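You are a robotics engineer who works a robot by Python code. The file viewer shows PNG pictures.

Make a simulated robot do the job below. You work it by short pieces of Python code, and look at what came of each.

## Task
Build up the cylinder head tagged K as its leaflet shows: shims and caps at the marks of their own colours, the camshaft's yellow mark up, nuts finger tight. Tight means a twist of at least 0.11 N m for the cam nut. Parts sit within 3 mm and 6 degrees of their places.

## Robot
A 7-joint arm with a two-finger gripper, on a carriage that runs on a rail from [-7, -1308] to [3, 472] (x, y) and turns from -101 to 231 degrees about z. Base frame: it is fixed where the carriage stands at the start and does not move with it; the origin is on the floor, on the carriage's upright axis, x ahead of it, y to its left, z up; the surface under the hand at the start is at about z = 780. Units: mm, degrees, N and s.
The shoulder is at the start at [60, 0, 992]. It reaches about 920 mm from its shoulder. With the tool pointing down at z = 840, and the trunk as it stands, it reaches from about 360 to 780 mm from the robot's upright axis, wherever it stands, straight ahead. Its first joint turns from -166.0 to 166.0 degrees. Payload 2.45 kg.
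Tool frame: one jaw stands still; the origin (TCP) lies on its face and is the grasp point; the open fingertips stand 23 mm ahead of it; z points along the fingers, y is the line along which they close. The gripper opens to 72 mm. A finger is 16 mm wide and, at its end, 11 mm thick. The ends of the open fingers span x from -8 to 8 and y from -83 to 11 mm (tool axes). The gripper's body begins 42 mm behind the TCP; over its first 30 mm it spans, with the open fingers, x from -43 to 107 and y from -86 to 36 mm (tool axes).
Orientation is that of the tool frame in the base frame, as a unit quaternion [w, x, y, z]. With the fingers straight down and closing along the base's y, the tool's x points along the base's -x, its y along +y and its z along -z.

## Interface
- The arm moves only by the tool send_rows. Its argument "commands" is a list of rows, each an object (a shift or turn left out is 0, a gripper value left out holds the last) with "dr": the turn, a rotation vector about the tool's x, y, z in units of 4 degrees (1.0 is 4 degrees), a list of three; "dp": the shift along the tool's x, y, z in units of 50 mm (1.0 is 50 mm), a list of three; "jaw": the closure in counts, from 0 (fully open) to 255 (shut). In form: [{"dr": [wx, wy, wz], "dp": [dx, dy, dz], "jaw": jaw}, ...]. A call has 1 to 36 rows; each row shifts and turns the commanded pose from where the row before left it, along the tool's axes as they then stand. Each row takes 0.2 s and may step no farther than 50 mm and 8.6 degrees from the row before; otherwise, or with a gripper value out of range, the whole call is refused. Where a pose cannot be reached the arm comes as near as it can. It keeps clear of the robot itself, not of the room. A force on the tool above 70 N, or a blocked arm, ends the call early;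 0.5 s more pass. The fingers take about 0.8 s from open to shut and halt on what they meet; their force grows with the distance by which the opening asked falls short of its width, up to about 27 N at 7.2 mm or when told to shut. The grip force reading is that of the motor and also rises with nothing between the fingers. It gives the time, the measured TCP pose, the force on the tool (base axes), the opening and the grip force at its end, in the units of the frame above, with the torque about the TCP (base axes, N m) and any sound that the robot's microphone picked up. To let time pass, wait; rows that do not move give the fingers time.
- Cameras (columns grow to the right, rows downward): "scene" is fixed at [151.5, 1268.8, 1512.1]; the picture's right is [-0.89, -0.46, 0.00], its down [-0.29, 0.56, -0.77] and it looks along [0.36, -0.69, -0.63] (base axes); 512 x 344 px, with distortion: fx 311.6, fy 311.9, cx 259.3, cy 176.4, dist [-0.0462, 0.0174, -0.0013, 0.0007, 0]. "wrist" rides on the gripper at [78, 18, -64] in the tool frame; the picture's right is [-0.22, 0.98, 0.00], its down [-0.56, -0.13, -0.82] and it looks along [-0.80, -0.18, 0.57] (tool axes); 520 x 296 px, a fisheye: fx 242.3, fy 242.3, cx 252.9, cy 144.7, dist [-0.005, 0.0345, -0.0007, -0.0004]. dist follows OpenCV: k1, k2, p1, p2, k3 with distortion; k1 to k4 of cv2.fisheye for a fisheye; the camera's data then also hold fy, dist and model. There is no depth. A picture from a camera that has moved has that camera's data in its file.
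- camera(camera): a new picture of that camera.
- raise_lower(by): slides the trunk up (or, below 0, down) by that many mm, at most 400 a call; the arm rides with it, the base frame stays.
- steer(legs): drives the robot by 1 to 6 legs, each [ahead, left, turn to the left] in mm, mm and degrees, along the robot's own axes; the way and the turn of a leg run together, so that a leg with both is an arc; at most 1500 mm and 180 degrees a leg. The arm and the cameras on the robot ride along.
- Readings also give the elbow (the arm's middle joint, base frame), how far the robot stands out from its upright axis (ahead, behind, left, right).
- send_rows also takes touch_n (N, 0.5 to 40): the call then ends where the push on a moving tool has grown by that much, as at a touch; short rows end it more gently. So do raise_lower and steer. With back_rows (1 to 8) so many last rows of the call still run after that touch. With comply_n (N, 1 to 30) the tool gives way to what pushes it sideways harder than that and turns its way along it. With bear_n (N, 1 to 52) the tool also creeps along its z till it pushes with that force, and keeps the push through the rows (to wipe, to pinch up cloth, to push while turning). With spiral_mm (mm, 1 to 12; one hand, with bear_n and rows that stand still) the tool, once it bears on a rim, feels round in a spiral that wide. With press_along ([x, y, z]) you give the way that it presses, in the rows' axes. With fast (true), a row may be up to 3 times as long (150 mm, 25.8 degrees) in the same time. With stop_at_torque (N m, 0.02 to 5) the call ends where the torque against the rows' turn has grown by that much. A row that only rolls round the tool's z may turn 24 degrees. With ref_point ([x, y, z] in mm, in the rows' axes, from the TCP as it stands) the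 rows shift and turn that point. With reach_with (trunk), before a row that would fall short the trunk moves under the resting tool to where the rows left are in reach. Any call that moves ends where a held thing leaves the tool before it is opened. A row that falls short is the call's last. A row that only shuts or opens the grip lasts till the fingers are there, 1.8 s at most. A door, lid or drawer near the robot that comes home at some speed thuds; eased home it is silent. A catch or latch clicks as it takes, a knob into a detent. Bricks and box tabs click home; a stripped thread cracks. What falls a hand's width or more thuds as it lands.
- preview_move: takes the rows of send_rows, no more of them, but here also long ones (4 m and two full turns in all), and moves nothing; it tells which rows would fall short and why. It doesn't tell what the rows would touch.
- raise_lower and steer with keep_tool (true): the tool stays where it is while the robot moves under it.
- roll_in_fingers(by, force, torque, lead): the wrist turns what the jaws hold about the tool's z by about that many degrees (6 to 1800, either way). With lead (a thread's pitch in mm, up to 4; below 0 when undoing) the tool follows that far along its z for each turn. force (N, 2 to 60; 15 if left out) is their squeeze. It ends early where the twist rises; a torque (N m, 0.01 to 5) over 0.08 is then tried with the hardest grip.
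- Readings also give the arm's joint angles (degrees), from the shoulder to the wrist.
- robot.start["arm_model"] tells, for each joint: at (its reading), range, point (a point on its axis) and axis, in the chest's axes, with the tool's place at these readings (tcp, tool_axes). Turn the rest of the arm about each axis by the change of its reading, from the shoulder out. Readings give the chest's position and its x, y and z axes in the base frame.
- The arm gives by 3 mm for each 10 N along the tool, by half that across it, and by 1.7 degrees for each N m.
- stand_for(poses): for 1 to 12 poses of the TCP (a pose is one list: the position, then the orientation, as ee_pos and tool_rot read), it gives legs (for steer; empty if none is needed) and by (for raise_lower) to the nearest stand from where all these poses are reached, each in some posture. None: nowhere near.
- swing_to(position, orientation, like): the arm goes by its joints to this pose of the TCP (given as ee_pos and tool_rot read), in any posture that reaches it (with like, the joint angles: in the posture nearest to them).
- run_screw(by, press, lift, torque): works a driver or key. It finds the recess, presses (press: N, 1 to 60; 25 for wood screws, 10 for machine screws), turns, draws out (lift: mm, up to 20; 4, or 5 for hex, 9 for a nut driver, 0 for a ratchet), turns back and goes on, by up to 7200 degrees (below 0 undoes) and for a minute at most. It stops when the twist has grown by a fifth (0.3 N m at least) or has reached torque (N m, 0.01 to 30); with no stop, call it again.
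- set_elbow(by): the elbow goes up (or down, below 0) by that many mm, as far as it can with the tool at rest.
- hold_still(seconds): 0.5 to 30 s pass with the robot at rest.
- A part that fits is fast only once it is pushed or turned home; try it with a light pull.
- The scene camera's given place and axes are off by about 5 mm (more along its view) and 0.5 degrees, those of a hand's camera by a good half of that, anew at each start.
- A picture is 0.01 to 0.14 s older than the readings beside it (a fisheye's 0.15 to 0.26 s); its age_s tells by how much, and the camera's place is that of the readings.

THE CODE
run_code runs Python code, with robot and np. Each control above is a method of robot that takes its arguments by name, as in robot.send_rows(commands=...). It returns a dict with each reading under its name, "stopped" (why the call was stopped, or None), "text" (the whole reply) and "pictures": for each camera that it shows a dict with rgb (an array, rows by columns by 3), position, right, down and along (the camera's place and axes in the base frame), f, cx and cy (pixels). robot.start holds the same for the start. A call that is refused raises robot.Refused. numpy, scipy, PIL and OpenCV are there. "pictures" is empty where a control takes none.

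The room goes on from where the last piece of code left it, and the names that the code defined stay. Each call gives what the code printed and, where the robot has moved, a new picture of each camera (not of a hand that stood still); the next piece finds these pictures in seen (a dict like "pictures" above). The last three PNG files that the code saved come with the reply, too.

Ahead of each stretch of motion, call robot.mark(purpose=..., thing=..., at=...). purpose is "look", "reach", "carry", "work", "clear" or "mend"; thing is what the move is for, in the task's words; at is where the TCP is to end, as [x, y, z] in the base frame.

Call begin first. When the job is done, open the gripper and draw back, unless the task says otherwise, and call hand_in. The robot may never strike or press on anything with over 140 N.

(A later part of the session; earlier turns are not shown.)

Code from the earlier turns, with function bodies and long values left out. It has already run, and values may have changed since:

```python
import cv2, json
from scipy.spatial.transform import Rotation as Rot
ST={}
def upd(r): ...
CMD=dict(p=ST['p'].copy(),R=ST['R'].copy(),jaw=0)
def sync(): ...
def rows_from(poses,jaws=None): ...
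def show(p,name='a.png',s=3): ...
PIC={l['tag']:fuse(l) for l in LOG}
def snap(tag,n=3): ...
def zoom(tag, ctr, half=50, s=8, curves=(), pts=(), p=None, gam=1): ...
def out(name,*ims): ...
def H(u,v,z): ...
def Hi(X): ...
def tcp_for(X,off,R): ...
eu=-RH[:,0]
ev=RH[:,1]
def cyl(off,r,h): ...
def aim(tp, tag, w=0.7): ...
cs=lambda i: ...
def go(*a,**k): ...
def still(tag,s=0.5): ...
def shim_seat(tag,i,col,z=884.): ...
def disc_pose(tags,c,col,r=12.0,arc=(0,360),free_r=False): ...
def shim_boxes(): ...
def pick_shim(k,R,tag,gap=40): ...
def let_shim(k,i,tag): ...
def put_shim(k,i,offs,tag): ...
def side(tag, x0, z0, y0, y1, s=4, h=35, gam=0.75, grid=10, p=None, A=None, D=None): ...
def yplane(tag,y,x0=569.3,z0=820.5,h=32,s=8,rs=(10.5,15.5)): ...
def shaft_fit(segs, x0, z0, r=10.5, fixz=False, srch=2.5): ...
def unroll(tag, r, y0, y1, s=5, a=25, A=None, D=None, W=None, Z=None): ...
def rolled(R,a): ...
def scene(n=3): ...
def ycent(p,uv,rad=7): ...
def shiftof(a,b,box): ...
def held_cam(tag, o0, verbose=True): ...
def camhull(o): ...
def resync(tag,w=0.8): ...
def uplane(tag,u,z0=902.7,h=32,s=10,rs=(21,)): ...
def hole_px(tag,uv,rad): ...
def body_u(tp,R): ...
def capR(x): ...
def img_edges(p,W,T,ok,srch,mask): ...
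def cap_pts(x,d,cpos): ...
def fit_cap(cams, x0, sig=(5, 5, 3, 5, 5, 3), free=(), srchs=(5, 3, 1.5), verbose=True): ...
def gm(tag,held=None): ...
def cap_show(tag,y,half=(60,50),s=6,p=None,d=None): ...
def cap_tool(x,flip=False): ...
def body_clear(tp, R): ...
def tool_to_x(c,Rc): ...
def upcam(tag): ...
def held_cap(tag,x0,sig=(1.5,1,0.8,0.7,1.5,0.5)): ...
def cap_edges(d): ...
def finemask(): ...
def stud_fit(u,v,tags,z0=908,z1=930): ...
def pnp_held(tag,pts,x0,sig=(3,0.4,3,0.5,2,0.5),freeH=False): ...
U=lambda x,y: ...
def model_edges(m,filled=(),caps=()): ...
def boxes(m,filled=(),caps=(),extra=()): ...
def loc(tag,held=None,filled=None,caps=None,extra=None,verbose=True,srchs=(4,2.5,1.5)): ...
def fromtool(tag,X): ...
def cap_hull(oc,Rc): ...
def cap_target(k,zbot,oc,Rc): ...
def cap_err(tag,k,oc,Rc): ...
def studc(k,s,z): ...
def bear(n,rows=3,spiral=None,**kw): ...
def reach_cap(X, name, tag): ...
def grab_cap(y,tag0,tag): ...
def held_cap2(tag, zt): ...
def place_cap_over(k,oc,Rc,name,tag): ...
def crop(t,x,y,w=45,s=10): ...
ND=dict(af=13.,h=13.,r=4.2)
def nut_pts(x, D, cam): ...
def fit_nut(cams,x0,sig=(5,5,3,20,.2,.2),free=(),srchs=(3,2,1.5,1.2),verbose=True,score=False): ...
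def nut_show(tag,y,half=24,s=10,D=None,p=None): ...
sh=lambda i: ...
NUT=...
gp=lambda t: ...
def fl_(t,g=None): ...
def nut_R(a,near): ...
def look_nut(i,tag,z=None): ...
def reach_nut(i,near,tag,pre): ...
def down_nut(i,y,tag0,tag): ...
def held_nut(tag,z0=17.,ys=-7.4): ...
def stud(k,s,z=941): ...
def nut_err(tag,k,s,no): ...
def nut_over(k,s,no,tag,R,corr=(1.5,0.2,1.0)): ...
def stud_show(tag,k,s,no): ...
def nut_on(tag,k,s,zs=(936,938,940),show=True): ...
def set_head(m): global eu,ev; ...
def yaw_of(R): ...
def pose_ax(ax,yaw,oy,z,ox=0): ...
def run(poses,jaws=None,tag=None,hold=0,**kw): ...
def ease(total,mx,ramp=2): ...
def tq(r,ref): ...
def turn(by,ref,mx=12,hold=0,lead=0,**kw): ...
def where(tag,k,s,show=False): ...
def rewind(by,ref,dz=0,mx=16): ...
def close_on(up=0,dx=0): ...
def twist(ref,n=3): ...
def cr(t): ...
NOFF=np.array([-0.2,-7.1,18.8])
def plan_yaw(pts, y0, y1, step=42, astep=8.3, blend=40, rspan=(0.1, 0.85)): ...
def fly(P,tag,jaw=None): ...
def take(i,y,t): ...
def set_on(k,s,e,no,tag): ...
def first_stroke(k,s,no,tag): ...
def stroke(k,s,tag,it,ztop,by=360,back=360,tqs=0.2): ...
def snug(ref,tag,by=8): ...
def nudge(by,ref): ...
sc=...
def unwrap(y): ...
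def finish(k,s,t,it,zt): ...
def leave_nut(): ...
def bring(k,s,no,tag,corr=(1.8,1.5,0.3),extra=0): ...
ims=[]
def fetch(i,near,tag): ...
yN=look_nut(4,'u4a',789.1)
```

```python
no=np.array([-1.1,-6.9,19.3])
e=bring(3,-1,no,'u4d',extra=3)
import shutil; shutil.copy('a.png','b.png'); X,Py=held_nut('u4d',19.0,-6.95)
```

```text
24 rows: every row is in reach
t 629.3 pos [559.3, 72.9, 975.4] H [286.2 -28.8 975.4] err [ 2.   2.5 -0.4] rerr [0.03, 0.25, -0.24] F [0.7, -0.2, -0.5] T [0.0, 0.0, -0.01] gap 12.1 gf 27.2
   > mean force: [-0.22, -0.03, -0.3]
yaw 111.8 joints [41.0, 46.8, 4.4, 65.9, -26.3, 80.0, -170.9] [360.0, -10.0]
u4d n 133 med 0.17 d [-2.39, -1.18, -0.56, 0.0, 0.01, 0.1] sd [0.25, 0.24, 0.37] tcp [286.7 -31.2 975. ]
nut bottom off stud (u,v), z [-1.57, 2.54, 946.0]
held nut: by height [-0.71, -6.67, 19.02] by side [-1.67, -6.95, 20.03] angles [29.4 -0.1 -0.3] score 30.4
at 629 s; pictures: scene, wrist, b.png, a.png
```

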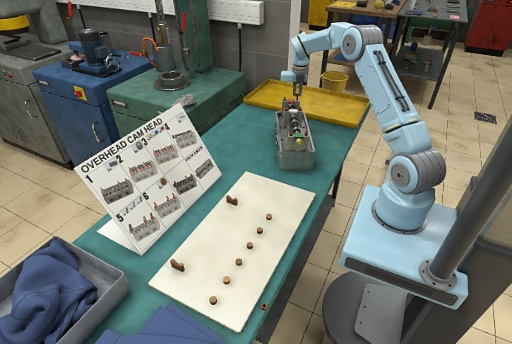

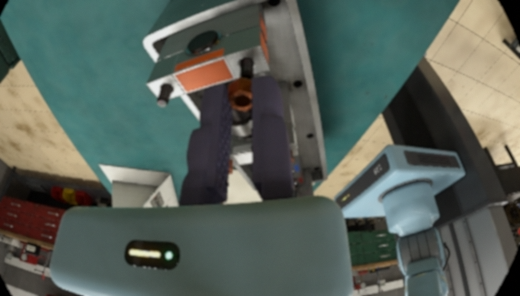

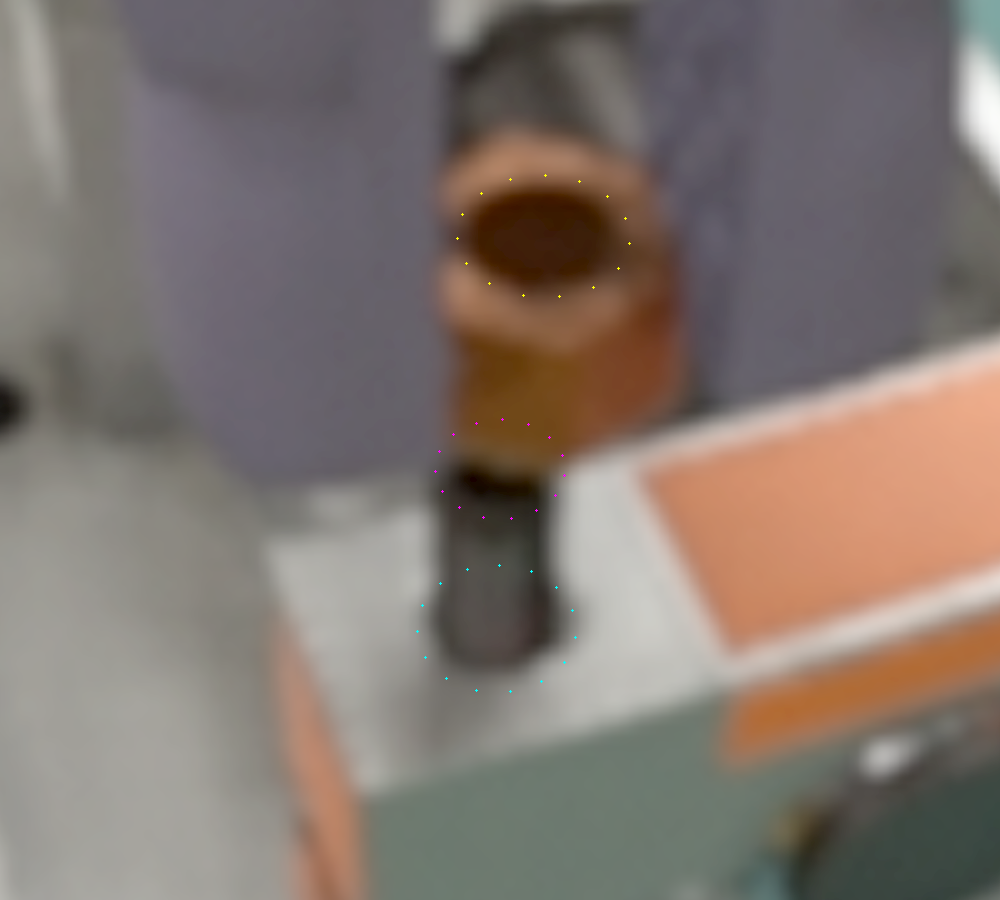

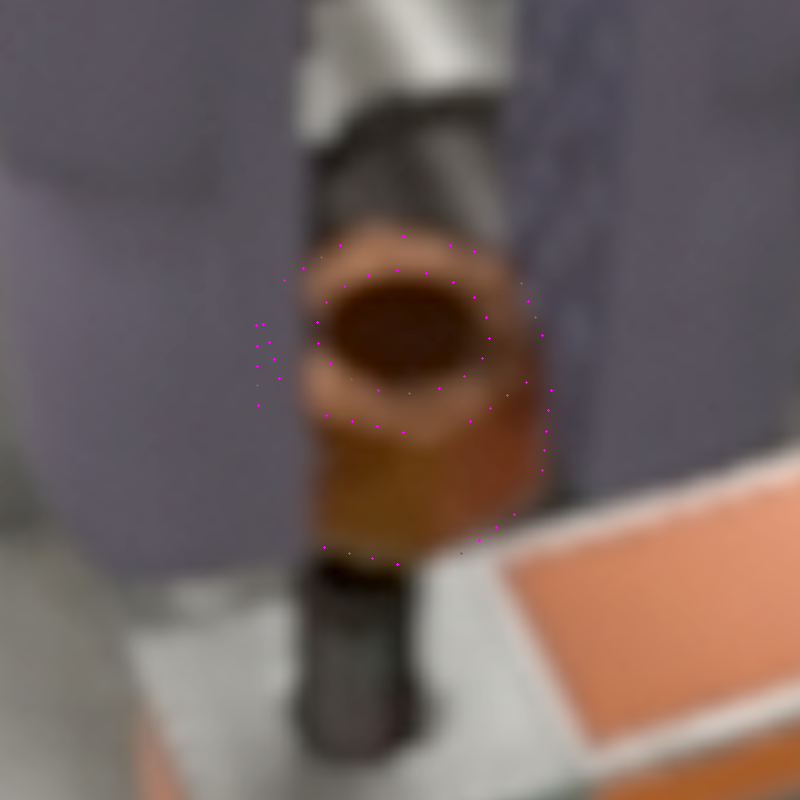

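```python
def closer(k,s,e,no,tag,dyaw=0):
    R=Rot.from_euler('z',dyaw,degrees=True).as_matrix()@CMD['R']
    p=CMD['p']-0.9*(e[0]*eu+e[1]*ev)-[0,0,e[2]-943.3]+(CMD['R']-R)@no
    go([p],R,tag=tag,bias=0,nmin=3)
    loc(tag,cyl(no+[0,0,ND['h']],8,ND['h'])); return nut_err(tag,k,s,no)
def set_on(k,s,e,no,tag):
    p=CMD['p']-e[0]*eu-e[1]*ev; z0=ST['p'][2]
    r=go([p-[0,0,0.35*(e[2]-940.5)],p-[0,0,e[2]-928.5]],None,step=3.2,blend=1,touch_n=4,bias=0)
    zb=e[2]-(z0-ST['p'][2]); print('bottom about %.1f'%zb)
    if zb>934:
        r=bear(6,spiral=2); sync()
    else:
        r=robot.send_rows(commands=[dict()]*2); upd(r); sync()
    snap(tag); loc(tag,cyl(no+[0,0,ND['h']],8,ND['h'])); e=nut_err(tag,k,s,no); stud_show(tag,k,s,no); return e
e=closer(3,-1,e,no,'u4d2',dyaw=-3)
e2=set_on(3,-1,e,no,'u4e')
print(ST['r']['joint angles'],robot.preview_move(commands=[dict(dr=[0,0,3])]*33,ref_point=[0,-6,0])['text'])
```

```text
t 630.6 pos [557.0, 67.9, 973.1] H [289.6 -33.1 973.1] err [ 0.5 -1.4  0.1] rerr [0.04, 0.25, -0.04] F [-0.3, -0.2, 0.3] T [0.0, 0.0, 0.0] gap 12.1 gf 27.0
   > mean force: [0.08, -0.07, -0.39]
u4d2 n 125 med 0.13 d [-2.47, -0.34, -0.12, 0.01, 0.03, 0.09] sd [0.25, 0.25, 0.4] tcp [288.2 -34.8 973. ]
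nut bottom off stud (u,v), z [0.35, -1.0, 944.05]
t 632.6 pos [556.8, 68.9, 960.0] H [288.6 -32.8 960. ] err [-0.4 -1.1 -0. ] rerr [0.04, 0.25, -0.04] F [-2.9, -0.8, -0.1] T [0.01, 0.03, 0.0] gap 12.1 gf 26.8
   > stopped in row 7: the force on the tool changed by as much as was asked; the commanded pose now lies on the row's line, as far along as the tool got
bottom about 931.0
u4e n 132 med 0.12 d [-1.95, -0.7, 0.52, -0.0, 0.04, 0.12] sd [0.23, 0.22, 0.38] tcp [288.4 -34.  960.5]
nut bottom off stud (u,v), z [0.49, -0.37, 931.53]
[43.0, 47.8, 7.8, 66.8, -28.5, 78.0, -166.0] every row is in reach
at 633 s; pictures: scene, wrist, a.png
```

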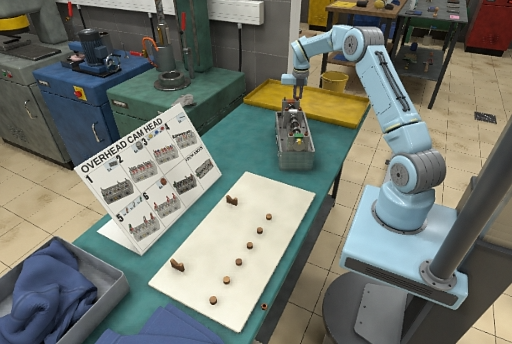

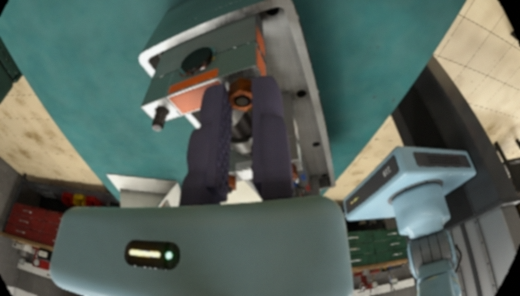

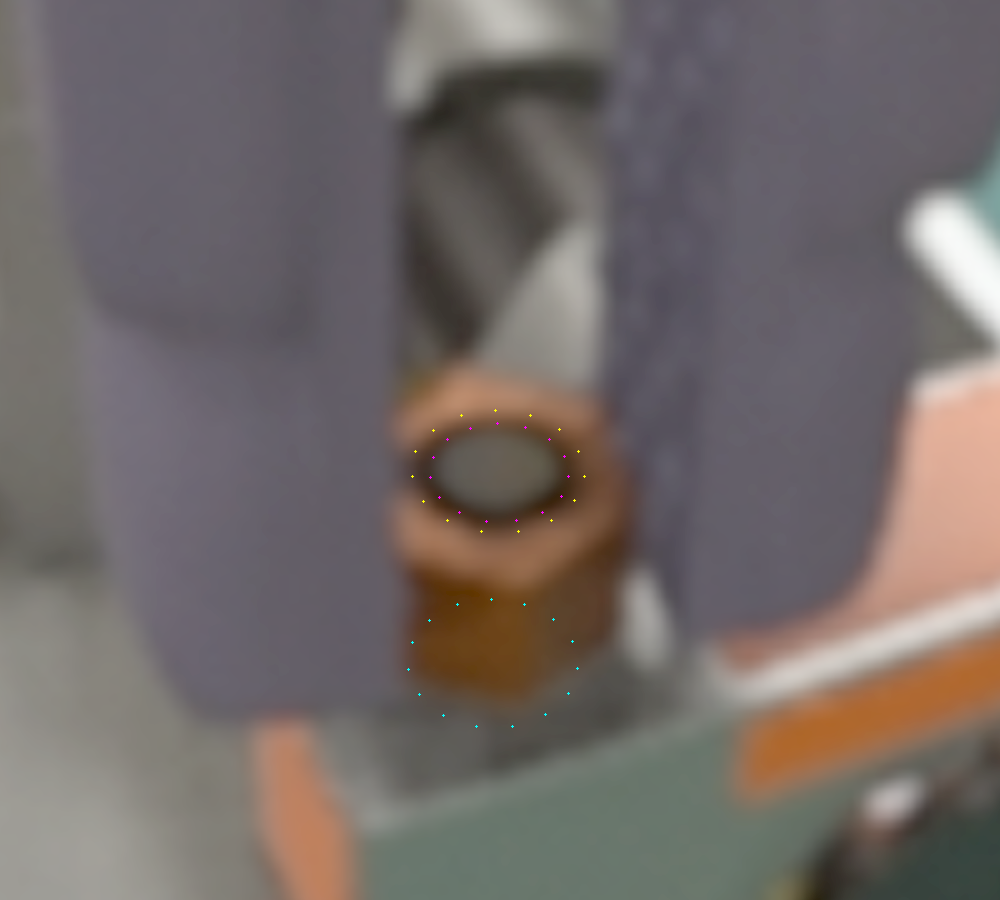

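```python
no=np.array([-1.5,-7.0,19.8])
r,it,zt=first_stroke(3,-1,no,'u4f'); print(ST['r']['elbow'],ST['r']["joints allow a turn about the tool's z of"])
```

```text
t 640.2 pos [557.0, 70.0, 958.1] H [287.8 -32.2 958.1] err [0. 0. 0.] rerr [0.0, 0.0, 0.0] F [-0.7, -3.7, 1.1] T [-0.06, 0.02, -0.01] gap 12.1 gf 26.8
   > mean force: [-1.46, -3.21, 1.29]
yaw 109.2 twist on the nut 0.002 F tool [ 2.6  2.4 -1.3] axis [287.3 -26.  958.1] joints [9.3, 69.0, -78.8, 67.0, 31.8, 107.3, 143.1]
u4f n 129 med 0.11 d [-1.99, -1.15, 0.33, -0.02, 0.03, 0.06] sd [0.24, 0.22, 0.39] tcp [288.3 -34.1 959.1]
stud in tool [-1.68, -7.03, 21.11]
nut top now 939.3
[433.5, 370.3, 1134.2] [70.0, -360.0]
at 640 s; pictures: scene, wrist, a.png
```

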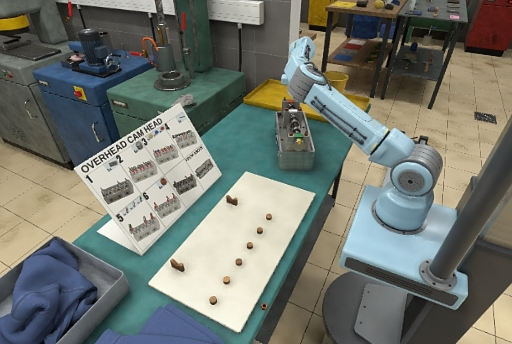

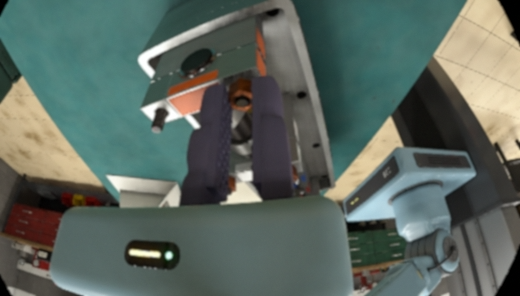

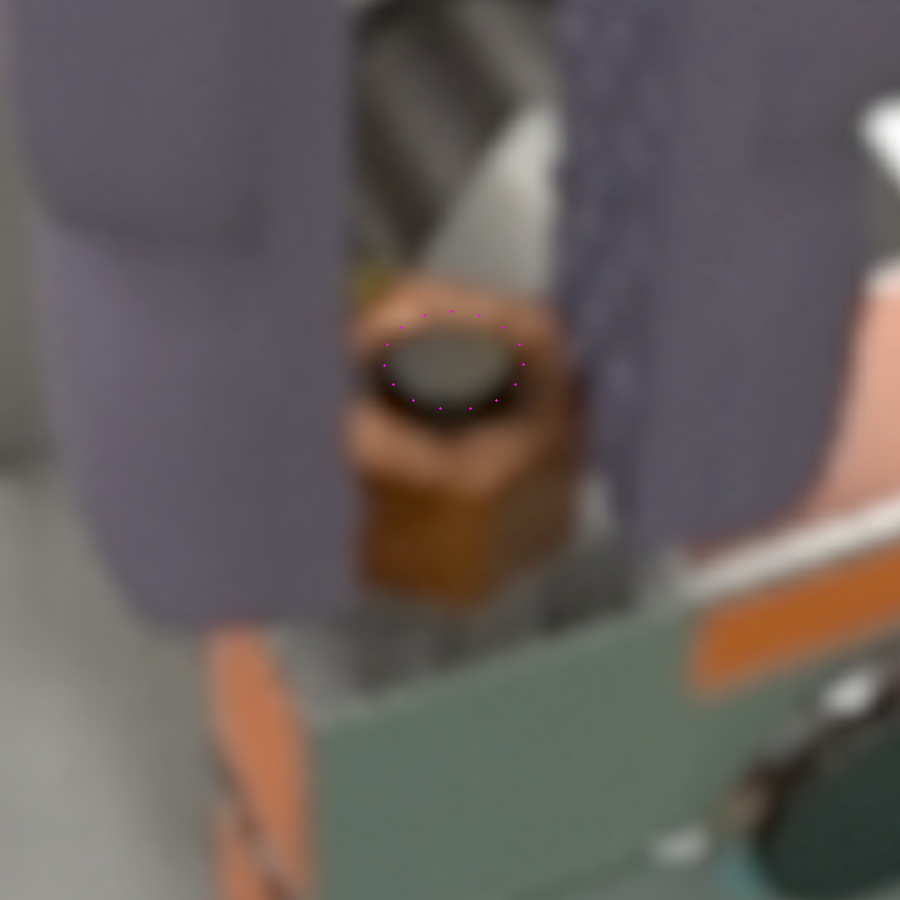

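```python
r,it,zt,REF=finish(3,-1,'u4',it,939.1)
if r['stopped'] and 'torque' in r['stopped'] and zt<936.9: snug(REF,'u4s',10)
print(ST['r']['joint angles'],ST['r']['elbow'])
```

```text
t 647.4 pos [555.8, 72.3, 958.5] H [285.2 -32.2 958.5] err [0. 0. 0.] rerr [0.0, 0.0, 0.0] F [-2.4, -1.3, 0.9] T [0.01, 0.04, 0.0] gap 23.9 gf 0.0
   > mean force: [-1.65, -0.63, 1.05]
yaw 109.0 [46.2, 47.8, 14.2, 68.0, -33.5, 77.3, -162.2]
u4ga n 134 med 0.12 d [-2.32, -1.26, -0.41, -0.02, 0.03, 0.06] sd [0.23, 0.21, 0.32] tcp [285.7 -34.3 957.9]
stud in tool [0.82, -7.47, 19.88]
t 648.6 pos [556.1, 72.4, 958.5] H [285.2 -31.8 958.5] err [0. 0. 0.] rerr [0.0, 0.0, 0.0] F [0.1, -0.6, -0.5] T [0.0, 0.06, -0.04] gap 12.2 gf 26.8
   > mean force: [-0.03, -1.15, 0.27]
u4gb n 135 med 0.13 d [-2.25, -1.27, -0.24, -0.02, 0.04, 0.07] sd [0.23, 0.21, 0.34] tcp [285.8 -33.9 958. ]
stud in tool [0.78, -7.07, 20.01]
t 656.0 pos [555.9, 73.4, 956.3] H [284.2 -31.6 956.3] err [0. 0. 0.] rerr [0.0, 0.0, 0.0] F [0.4, 0.4, 2.6] T [0.04, -0.06, 0.0] gap 12.2 gf 27.2
   > mean force: [-0.02, 1.18, 2.38]
yaw 97.2 twist on the nut -0.007 F tool [-1.2 -0.1 -2.4] axis [287.2 -26.2 956.3] joints [9.1, 67.6, -76.4, 68.2, 31.2, 104.8, 156.4]
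u4gc n 157 med 0.19 d [-1.67, -0.96, -0.05, -0.02, 0.05, 0.01] sd [0.23, 0.21, 0.33] tcp [284.4 -33.3 956.4]
stud in tool [0.92, -7.0, 18.42]
sank 1.58 nut top 937.5
t 662.8 pos [555.1, 71.3, 956.0] H [285.7 -33.2 956. ] err [0. 0. 0.] rerr [0.0, 0.0, 0.0] F [0.5, 0.0, -0.2] T [-0.01, 0.03, 0.0] gap 24.0 gf 0.0
   > mean force: [0.26, 0.13, 0.26]
yaw 97.2 [46.9, 48.0, 15.6, 68.3, -34.9, 77.1, -149.5]
u4ha n 159 med 0.14 d [-1.79, -0.43, 0.49, 0.0, 0.04, 0.06] sd [0.24, 0.21, 0.33] tcp [285.3 -34.3 955.9]
stud in tool [-0.42, -7.69, 17.9]
t 664.1 pos [556.8, 72.1, 956.1] H [285.8 -31.4 956.1] err [0. 0. 0.] rerr [0.0, 0.0, 0.0] F [0.8, 1.3, 0.2] T [-0.04, -0.03, 0.01] gap 12.2 gf 27.3
   > mean force: [1.91, -0.02, 0.35]
u4hb n 155 med 0.16 d [-2.5, -0.92, 0.02, -0.01, 0.05, 0.07] sd [0.24, 0.21, 0.32] tcp [285.5 -33.5 955.9]
stud in tool [-0.31, -6.93, 17.89]
t 671.2 pos [556.5, 72.5, 955.3] H [285.3 -31.4 955.3] err [0. 0. 0.] rerr [0.0, 0.0, 0.0] F [0.4, -0.5, 1.0] T [0.03, -0.1, -0.1] gap 12.2 gf 26.4
   > stopped in row 33: the torque grew by the amount asked; the commanded pose is now the measured one
yaw 91.5 twist on the nut -0.097 F tool [ 0.5 -0.4 -1. ] axis [287.9 -26.  955.3] joints [9.5, 66.7, -74.1, 68.1, 30.2, 102.9, 163.7]
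u4hc n 174 med 0.22 d [-2.26, -0.57, -0.45, 0.01, 0.05, -0.06] sd [0.24, 0.2, 0.31] tcp [285.2 -33.6 954.7]
stud in tool [-0.64, -7.04, 16.73]
sank 1.16 nut top 936.4
t 672.1 pos [556.2, 72.9, 955.4] H [284.8 -31.5 955.4] err [0. 0. 0.] rerr [0.0, 0.0, 0.0] F [-2.8, -0.1, -0.6] T [-0.02, 0.05, 0.25] gap 12.8 gf 27.1
twist [0.253, 0.193, 0.163] mean 0.203 gap 12.8 yaw 82.3
[8.5, 70.8, -81.7, 68.1, 33.7, 109.6, 167.6] [437.0, 377.1, 1125.2]
at 673 s; pictures: scene, wrist, a.png
```

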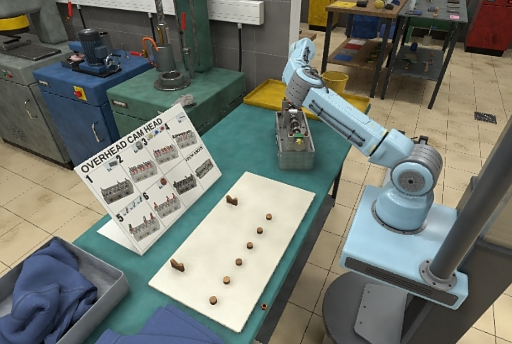

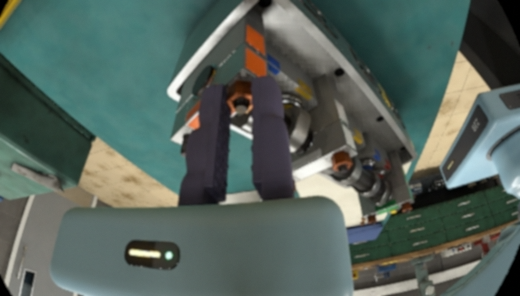

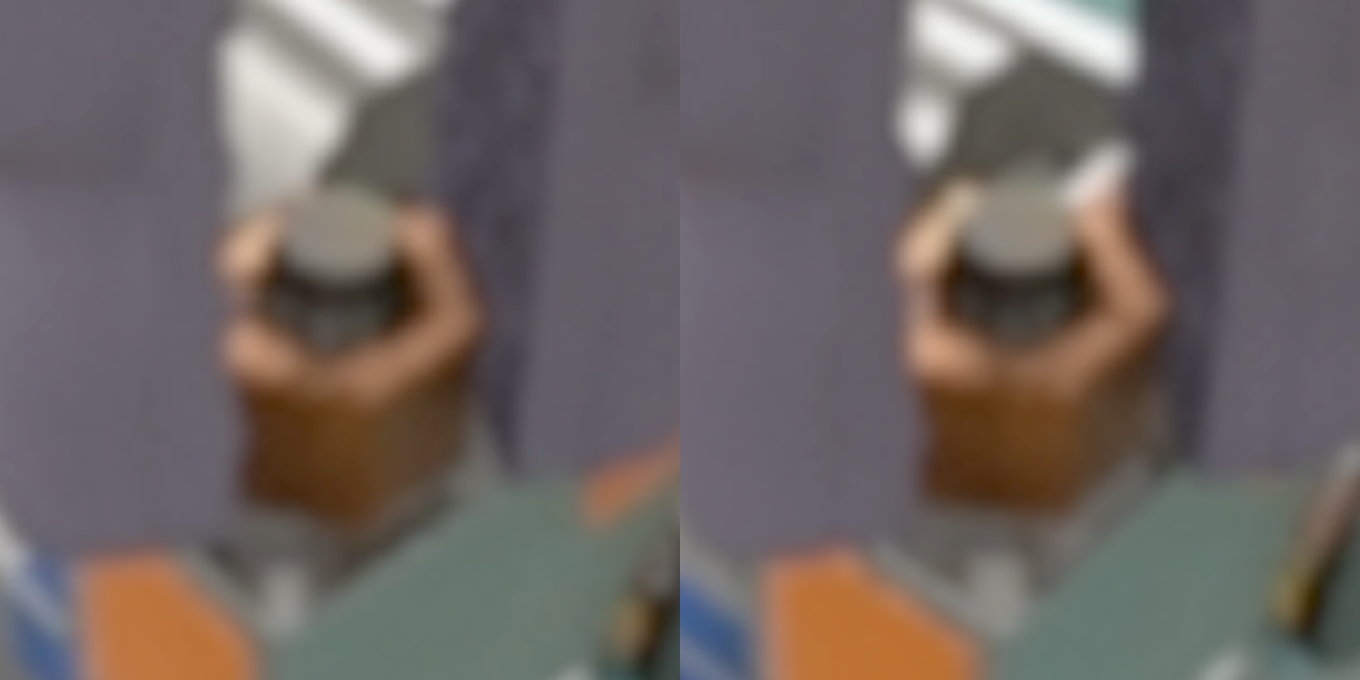

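```python
y5=look_nut(5,'u4b',788.8); NUT[5][[0,1,3]]=[(y5[0]+314.3)/2,(y5[1]+909.8)/2,34]; NUT[5][2]=789.4
yN=fetch(5,4,'u5a'); print(ST['r']['elbow'])
```

```text
nut 5 [312.33, 907.25, 788.75, 31.57] score 21.4 in tool [32.3 50.8 18.3]
t 673.7 pos [555.7, 72.8, 955.3] H [284.7 -32.  955.3] err [-0.5 -0.1 -0.1] rerr [-0.0, 0.0, -0.25] F [-1.8, 0.6, 0.1] T [0.02, 0.02, 0.0] gap 21.7 gf 0.0
   > mean force: [-0.83, 0.11, -0.31]
t 674.5 pos [553.8, 74.9, 970.3] H [281.9 -32.7 970.3] err [ 0.6  1.8 -1. ] rerr [-0.0, 0.0, -0.48] F [-0.3, 0.7, -0.3] T [-0.01, -0.01, 0.01] gap 21.7 gf 0.2
38 rows: every row is in reach
t 678.8 pos [432.1, 513.1, 972.3] H [-163.1   61.1  972.3] err [ 3.7  1.7 -0.8] rerr [-0.17, -0.0, -0.22] F [-0.3, 0.0, 0.1] T [0.01, 0.01, -0.01] gap 21.7 gf 0.0
yaw -132.7 joints [-62.4, 32.3, -73.2, 126.2, 24.8, 60.1, 80.6] [190.0, -340.0]
t 683.2 pos [321.3, 921.4, 830.2] H [-576.5  150.9  830.2] err [ 8.9  2.8 -3.4] rerr [-0.11, -0.0, -0.68] F [-0.5, 0.6, -0.3] T [-0.02, 0.0, 0.01] gap 21.7 gf 0.1
   > mean force: [0.06, 0.05, -0.21]
yaw 3.3 joints [-74.8, 46.2, -21.7, 102.0, 15.3, 42.9, 23.5] [240.0, -250.0]
nut 5 [312.15, 908.91, 788.75, 26.62] score 26.1 in tool [ 10.3 -11.8  40.9]
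[155.3, 774.2, 1250.7]
at 683 s; pictures: scene, wrist, a.png
```

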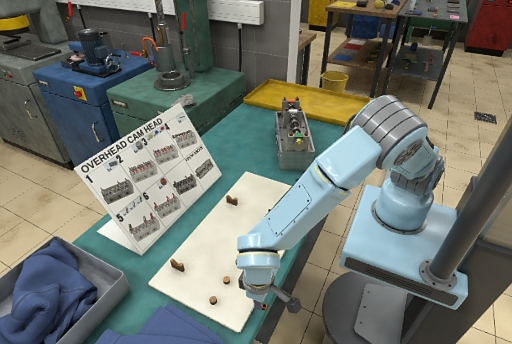

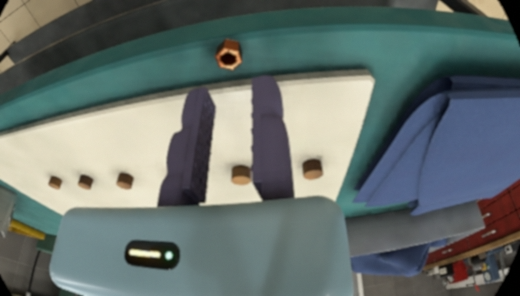

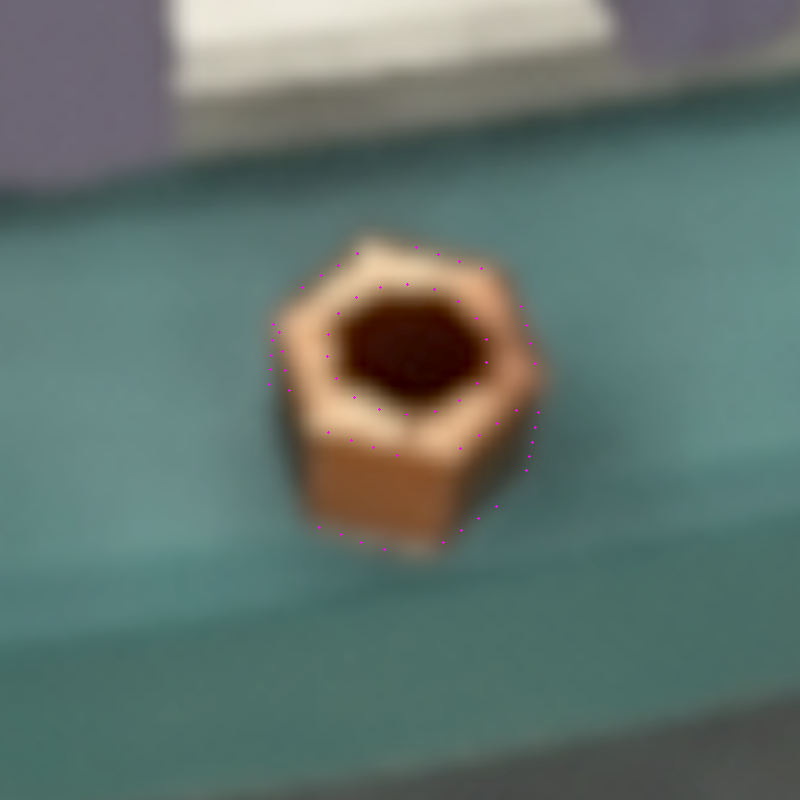

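```python
yN[3]=35; resync('u5a',0.7)
no=take(5,yN,'u5')
```

```text
t 684.7 pos [311.2, 918.2, 809.2] H [-578.3  140.4  809.2] err [0.  0.4 1.6] rerr [-0.12, 0.11, -0.07] F [-0.6, -0.2, 0.4] T [-0.05, -0.01, 0.0] gap 21.7 gf 0.0
   > mean force: [0.54, -0.25, -0.04]
nut 5 [312.27, 909.29, 788.7, 34.06] score 25.6 in tool [ 0.  -9.  19.9]
t 685.9 pos [311.4, 917.7, 809.3] H [-577.8  140.4  809.3] err [ 0.2 -0.2  1.2] rerr [-0.12, 0.11, -0.07] F [0.8, 0.1, 1.4] T [-0.03, 0.01, 0.0] gap 12.0 gf 26.6
   > mean force: [0.13, -0.2, 0.43]
held nut: by height [0.7, -6.56, 19.91] by side [-0.45, -6.9, 21.15] angles [29.6 -0.3 -0.2] score 21.4
held at [0.01, -6.9, 20.66]
at 686 s; pictures: scene, wrist, a.png
```

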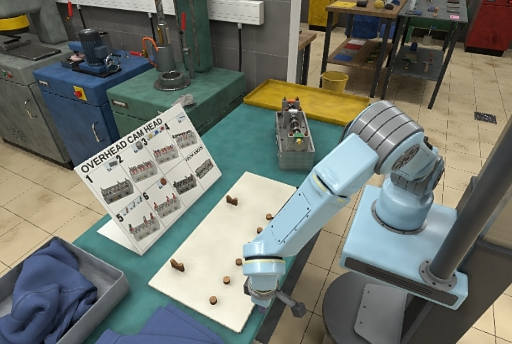

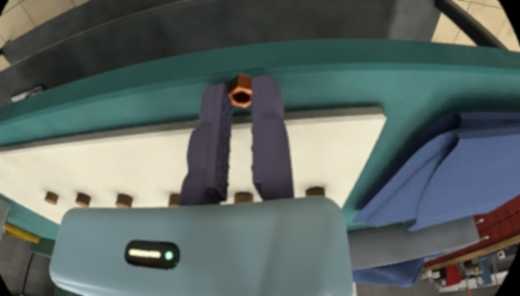

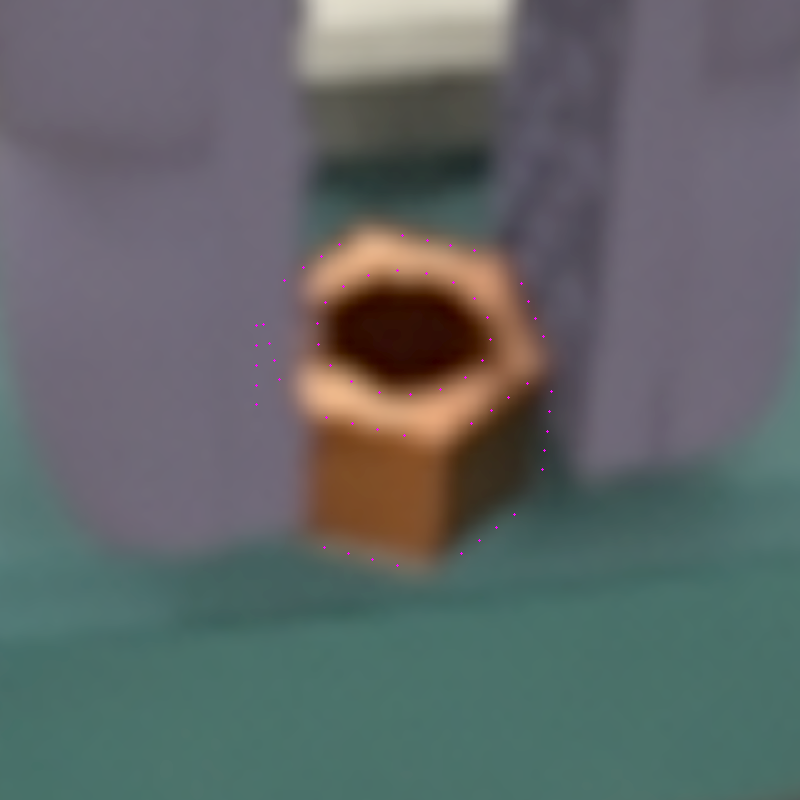

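```python
e=bring(3,1,no,'u5d',extra=-1,corr=(1.0,0.3,0.3))
```

```text
25 rows: every row is in reach
t 691.6 pos [604.2, 96.1, 977.7] H [286.3  21.8 977.7] err [0.1 1.  0.5] rerr [0.06, 0.09, -0.08] F [0.3, -0.4, 0.6] T [0.0, -0.02, 0.01] gap 12.0 gf 26.7
   > mean force: [-0.1, -0.09, -0.09]
yaw 111.9 joints [36.7, 50.7, 4.4, 57.2, -28.5, 86.0, -169.4] [360.0, -10.0]
u5d n 90 med 0.14 d [-1.26, -1.73, 0.67, 0.04, 0.04, 0.06] sd [0.27, 0.27, 0.29] tcp [287.6  20.  978.7]
nut bottom off stud (u,v), z [0.47, -0.32, 948.43]
at 692 s; pictures: scene, wrist, a.png
```

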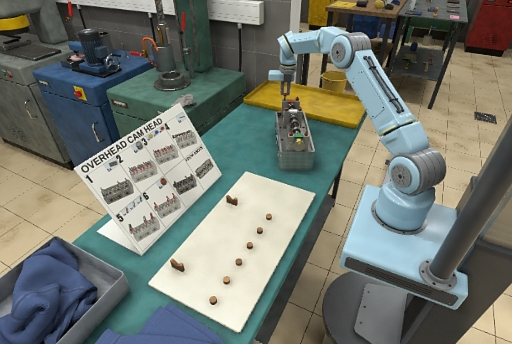

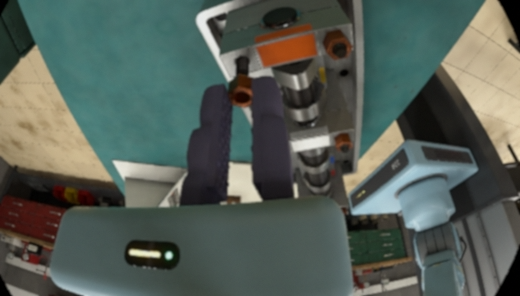

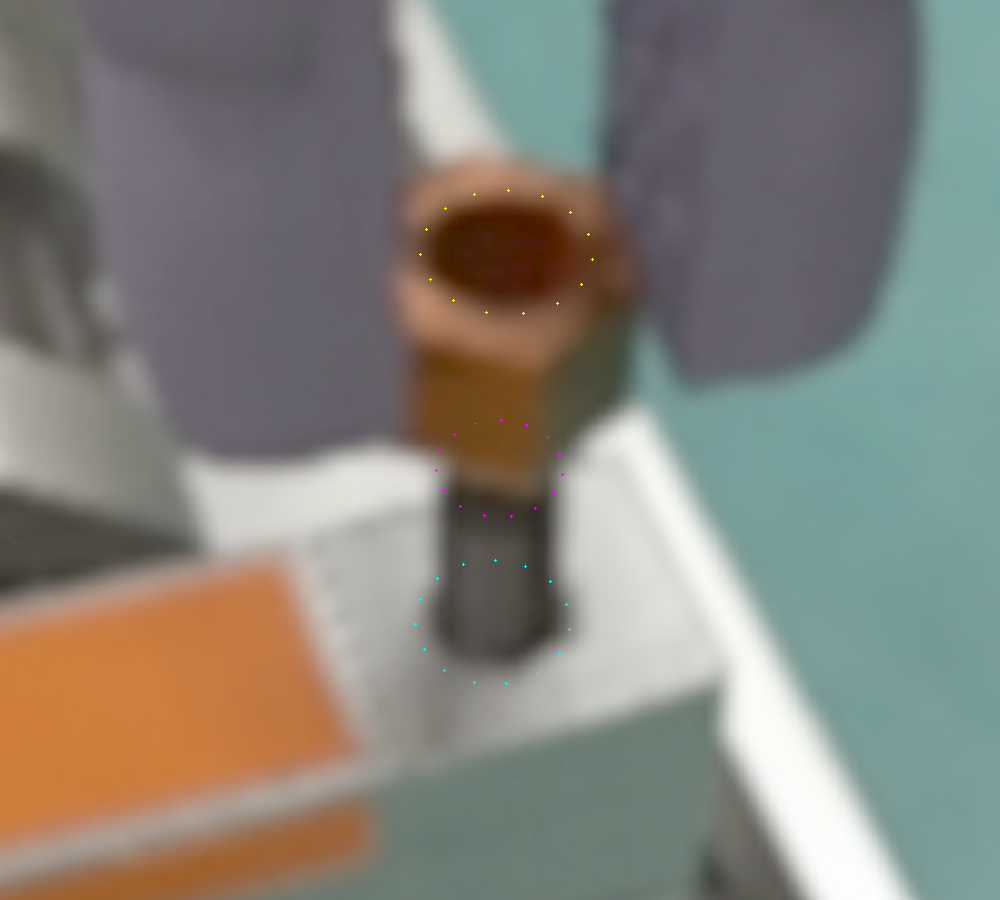

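```python
e2=set_on(3,1,e-[0.2,0,0],no,'u5e')
print(ST['r']['joint angles'],robot.preview_move(commands=[dict(dr=[0,0,3])]*33,ref_point=[0,-6,0])['text'])
if e2[2]<932.2 and np.hypot(*e2[:2])<1:
    r,it,zt=first_stroke(3,1,no,'u5f'); print(ST['r']['elbow'],ST['r']["joints allow a turn about the tool's z of"])
```

```text
t 693.9 pos [605.3, 95.0, 962.9] H [287.8  22.2 962.9] err [ 1.  -0.8 -0. ] rerr [0.06, 0.09, -0.08] F [0.9, -1.2, 0.4] T [-0.04, -0.02, 0.03] gap 12.0 gf 27.0
   > stopped in row 9: the force on the tool changed by as much as was asked; the commanded pose now lies on the row's line, as far along as the tool got
bottom about 933.6
u5e n 84 med 0.10 d [-2.67, -1.17, -0.41, 0.02, 0.05, 0.07] sd [0.25, 0.24, 0.26] tcp [288.1  20.2 962.4]
nut bottom off stud (u,v), z [0.95, -0.12, 932.08]
[36.9, 51.5, 4.6, 58.5, -27.8, 83.3, -168.2] every row is in reach
t 701.5 pos [604.3, 94.9, 961.3] H [287.4  21.3 961.3] err [0. 0. 0.] rerr [0.0, 0.0, 0.0] F [1.8, -2.5, 3.2] T [-0.02, 0.02, 0.01] gap 12.0 gf 26.4
   > mean force: [2.14, -2.69, 3.22]
yaw 111.9 twist on the nut 0.030 F tool [ 3.3 -1.  -3.2] axis [288.2  27.3 961.3] joints [8.8, 69.9, -77.4, 58.9, 31.2, 109.4, 147.7]
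u5f n 82 med 0.14 d [-1.19, -1.26, -0.13, 0.02, 0.05, 0.09] sd [0.24, 0.24, 0.26] tcp [287.8  20.  961.1]
stud in tool [-0.85, -6.92, 23.09]
nut top now 940.4
[438.5, 371.9, 1127.1] [60.0, -360.0]
at 702 s; pictures: scene, wrist, a.png
```

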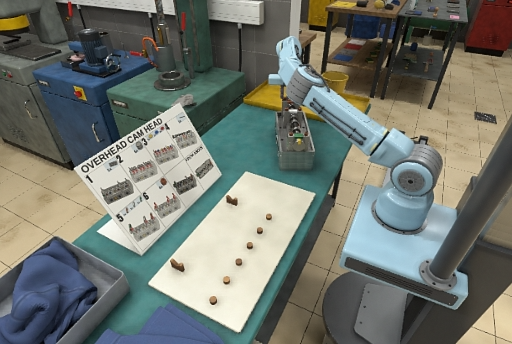

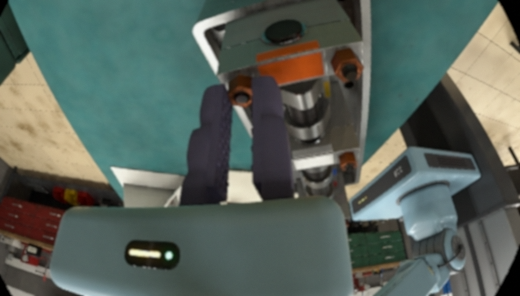

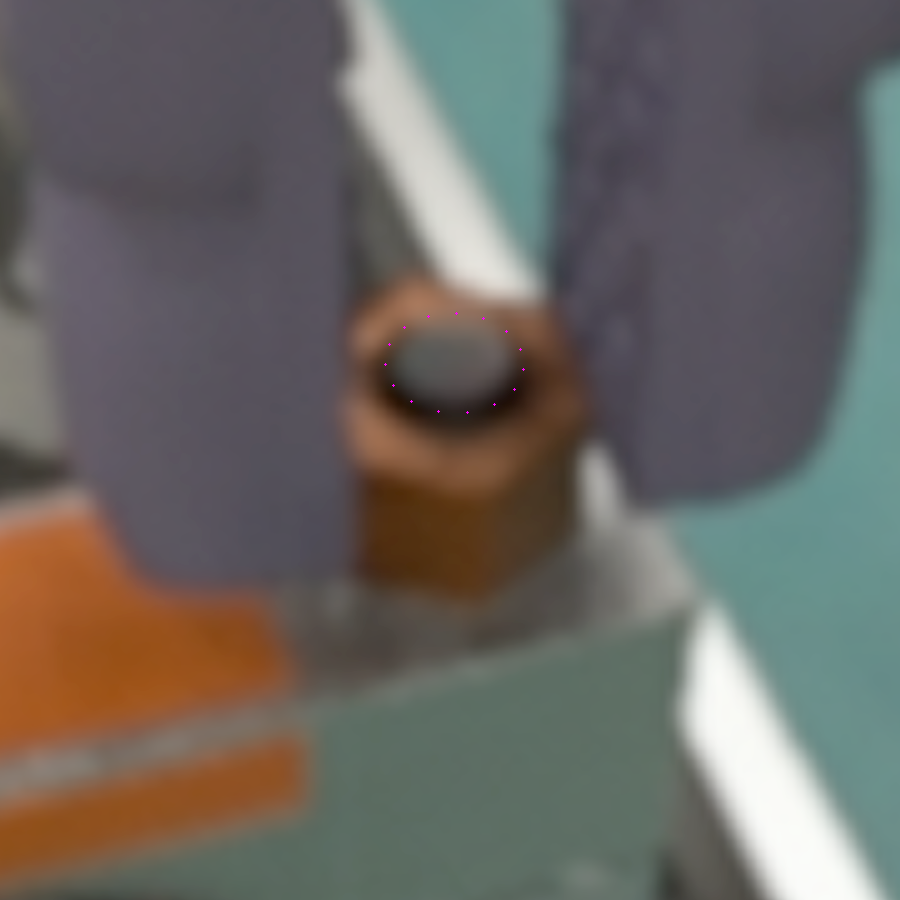

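```python
r,it,zt,REF=finish(3,1,'u5',it,939.3)
if r['stopped'] and 'torque' in r['stopped'] and zt<937.2: snug(REF,'u5s',10)
print(ST['r']['joint angles'],ST['r']['elbow'])
```

```text
t 708.7 pos [604.7, 96.7, 959.6] H [286.   22.5 959.6] err [0. 0. 0.] rerr [0.0, 0.0, 0.0] F [-0.1, -0.8, 0.6] T [0.02, 0.02, 0.01] gap 23.8 gf 0.0
   > mean force: [0.54, -0.09, -0.42]
yaw 112.0 [39.8, 51.6, 11.2, 59.5, -33.1, 82.4, -164.9]
u5ga n 84 med 0.14 d [-1.95, -1.66, 0.02, 0.01, 0.04, 0.08] sd [0.24, 0.24, 0.26] tcp [286.9  19.5 959.6]
stud in tool [-0.06, -7.49, 21.65]
t 709.9 pos [605.3, 96.0, 959.4] H [286.9  22.7 959.4] err [0. 0. 0.] rerr [0.0, 0.0, 0.0] F [2.3, 1.1, 1.2] T [0.0, -0.03, 0.02] gap 11.9 gf 27.0
   > mean force: [2.27, 0.04, 0.39]
u5gb n 79 med 0.09 d [-2.1, -1.45, 0.39, 0.01, 0.05, 0.08] sd [0.24, 0.24, 0.26] tcp [287.   20.2 959.6]
stud in tool [0.01, -6.83, 21.57]
t 717.3 pos [604.6, 97.4, 958.7] H [285.4  22.7 958.7] err [0. 0. 0.] rerr [0.0, 0.0, 0.0] F [3.2, -3.1, 2.3] T [-0.04, -0.1, 0.0] gap 11.9 gf 27.0
   > mean force: [2.9, -2.68, 2.71]
yaw 100.1 twist on the nut 0.019 F tool [ 3.2 -2.4 -2.7] axis [287.4  28.4 958.7] joints [8.4, 68.8, -74.9, 60.1, 30.5, 106.5, 161.1]
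u5gc n 98 med 0.09 d [-2.09, -1.03, -0.35, -0.0, 0.04, 0.09] sd [0.24, 0.24, 0.26] tcp [285.4  20.6 958.2]
stud in tool [0.11, -6.75, 20.22]
sank 1.35 nut top 937.9
t 724.5 pos [603.4, 98.1, 955.4] H [284.2  22.  955.4] err [0. 0. 0.] rerr [0.0, 0.0, 0.0] F [-0.5, 1.2, 0.2] T [0.02, 0.03, 0.01] gap 23.9 gf 0.1
   > mean force: [0.03, -0.05, -0.26]
yaw 100.1 [40.8, 51.7, 13.4, 60.3, -34.7, 81.7, -151.6]
u5ha n 98 med 0.10 d [-1.67, -1.21, 0.43, 0.0, 0.03, 0.05] sd [0.24, 0.24, 0.28] tcp [285.3  19.8 956.1]
stud in tool [0.01, -7.6, 18.07]
t 725.8 pos [603.7, 96.6, 956.8] H [285.7  21.6 956.8] err [0. 0. 0.] rerr [0.0, 0.0, 0.0] F [-0.2, 0.8, 0.8] T [0.0, -0.04, 0.02] gap 11.8 gf 27.4
   > mean force: [1.74, 0.08, -0.13]
u5hb n 99 med 0.11 d [-1.57, -0.76, -0.23, 0.01, 0.03, 0.05] sd [0.24, 0.24, 0.27] tcp [285.7  20.4 956.3]
stud in tool [-0.21, -6.86, 18.32]
t 732.8 pos [604.1, 98.3, 955.2] H [284.3  22.7 955.2] err [0. 0. 0.] rerr [0.0, 0.0, 0.0] F [-0.8, 1.2, 0.4] T [-0.01, 0.02, -0.07] gap 11.8 gf 26.6
   > stopped in row 33: the torque grew by the amount asked; the commanded pose is now the measured one
yaw 94.0 twist on the nut -0.078 F tool [-1.3  0.7 -0.4] axis [286.7  28.2 955.2] joints [8.7, 68.7, -73.9, 60.1, 30.1, 106.3, 167.3]
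u5hc n 113 med 0.16 d [-2.48, -0.52, -0.31, 0.0, 0.05, -0.08] sd [0.24, 0.22, 0.25] tcp [284.7  20.8 954.7]
stud in tool [0.28, -6.85, 16.68]
sank 1.64 nut top 936.3
t 733.8 pos [603.9, 98.7, 955.2] H [283.9  22.7 955.2] err [0. 0. 0.] rerr [0.0, 0.0, 0.0] F [0.2, -0.5, 0.4] T [0.03, 0.01, 0.27] gap 12.9 gf 26.6
twist [0.273, 0.166, 0.137] mean 0.192 gap 12.9 yaw 84.7
[7.9, 72.1, -81.1, 60.1, 33.8, 111.9, 172.3] [441.2, 376.0, 1116.8]
at 734 s; pictures: scene, wrist, a.png
```

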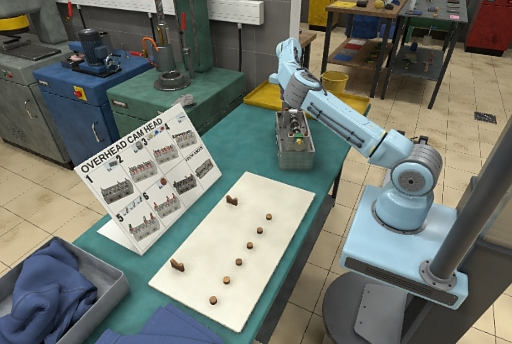

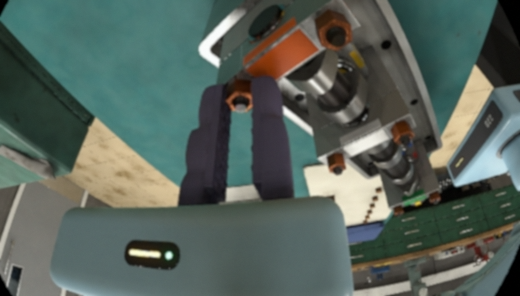

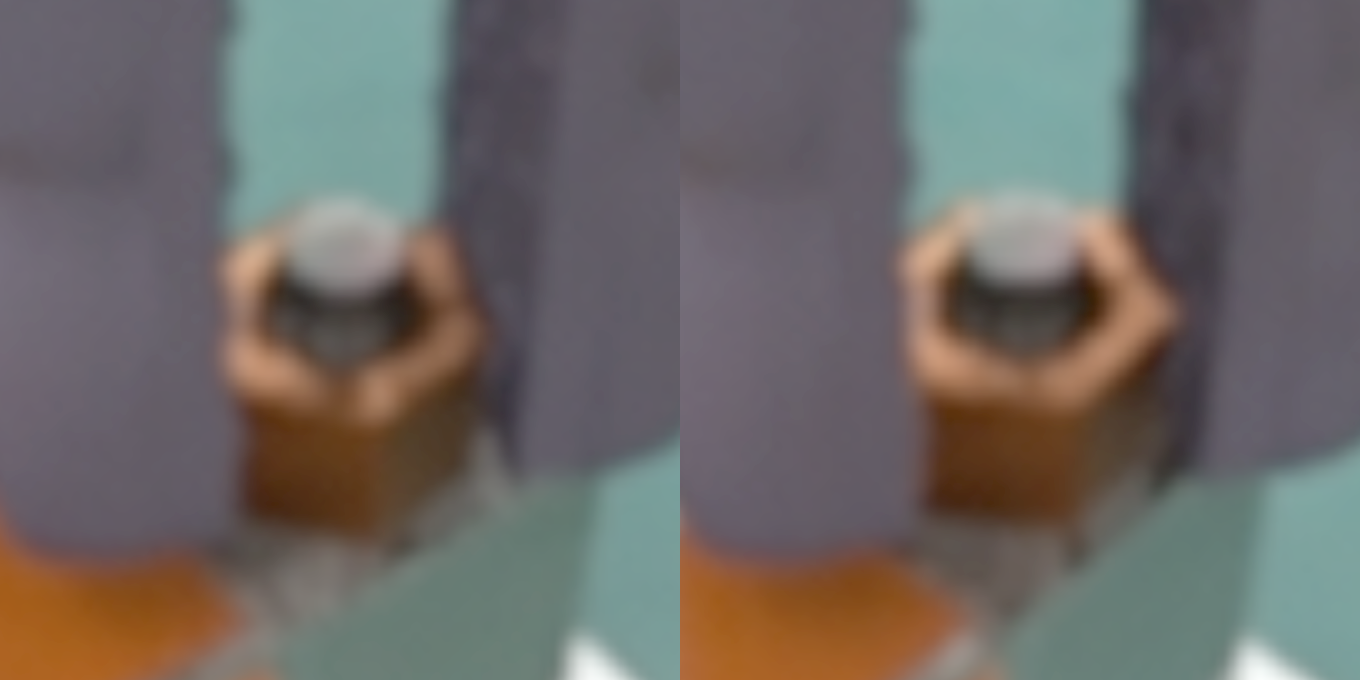

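```python
y0=unwrap(yaw_of(CMD['R'])); end=H(130,-10,1090)
pre=leave_nut(); robot.mark(purpose='clear',thing='cylinder head',at=end.tolist())
go(pre,None,step=10,blend=2,bias=0); p=CMD['p']; y0=y0+((yaw_of(CMD['R'])-y0+180)%360-180)
P=plan_yaw([[p[0],p[1],1030],end],y0,-153,rspan=(0.05,1.0),astep=8.5)
print(robot.preview_move(commands=rows_from(P))['text'])
r=run(P,jaws=[None]*4+[0],tag='end',hold=3); CMD['jaw']=0
show(PIC['end'],'a.png')
S6=scene(6); PIC['S6']=S6; out('b.png',sc('S5') if callable(sc) else cv2.resize(PIC['S5']['rgb'][80:185,255:335],None,fx=9,fy=9,interpolation=cv2.INTER_CUBIC),cv2.resize(S6['rgb'][80:185,255:335],None,fx=9,fy=9,interpolation=cv2.INTER_CUBIC))
```

```text
t 734.9 pos [602.6, 98.3, 954.8] H [283.6  21.4 954.8] err [-1.3 -0.4 -0.4] rerr [-0.0, 0.0, -0.16] F [-1.5, 0.7, -1.2] T [0.0, 0.03, 0.02] gap 21.8 gf 0.1
   > mean force: [-1.04, 0.59, -0.02]
t 735.8 pos [602.6, 98.1, 971.2] H [283.8  21.3 971.2] err [ 2.5 -0.4  0.4] rerr [-0.08, -0.08, -0.0] F [0.5, 0.1, 0.5] T [-0.02, -0.01, -0.03] gap 21.8 gf 0.2
every row is in reach
t 740.2 pos [504.9, 220.7, 1090.5] H [ 130.    -9.  1090.5] err [0.9 0.5 0.5] rerr [0.16, -0.2, -0.18] F [-0.5, 0.3, 0.9] T [0.0, -0.02, 0.0] gap 71.5 gf 0.1
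   > mean force: [-0.04, -0.04, -0.07]
yaw -153.2 joints [-10.2, 35.3, -64.0, 88.7, 5.6, 91.1, 69.1] [180.0, -280.0]
at 740 s; pictures: scene, wrist, a.png, b.png
```

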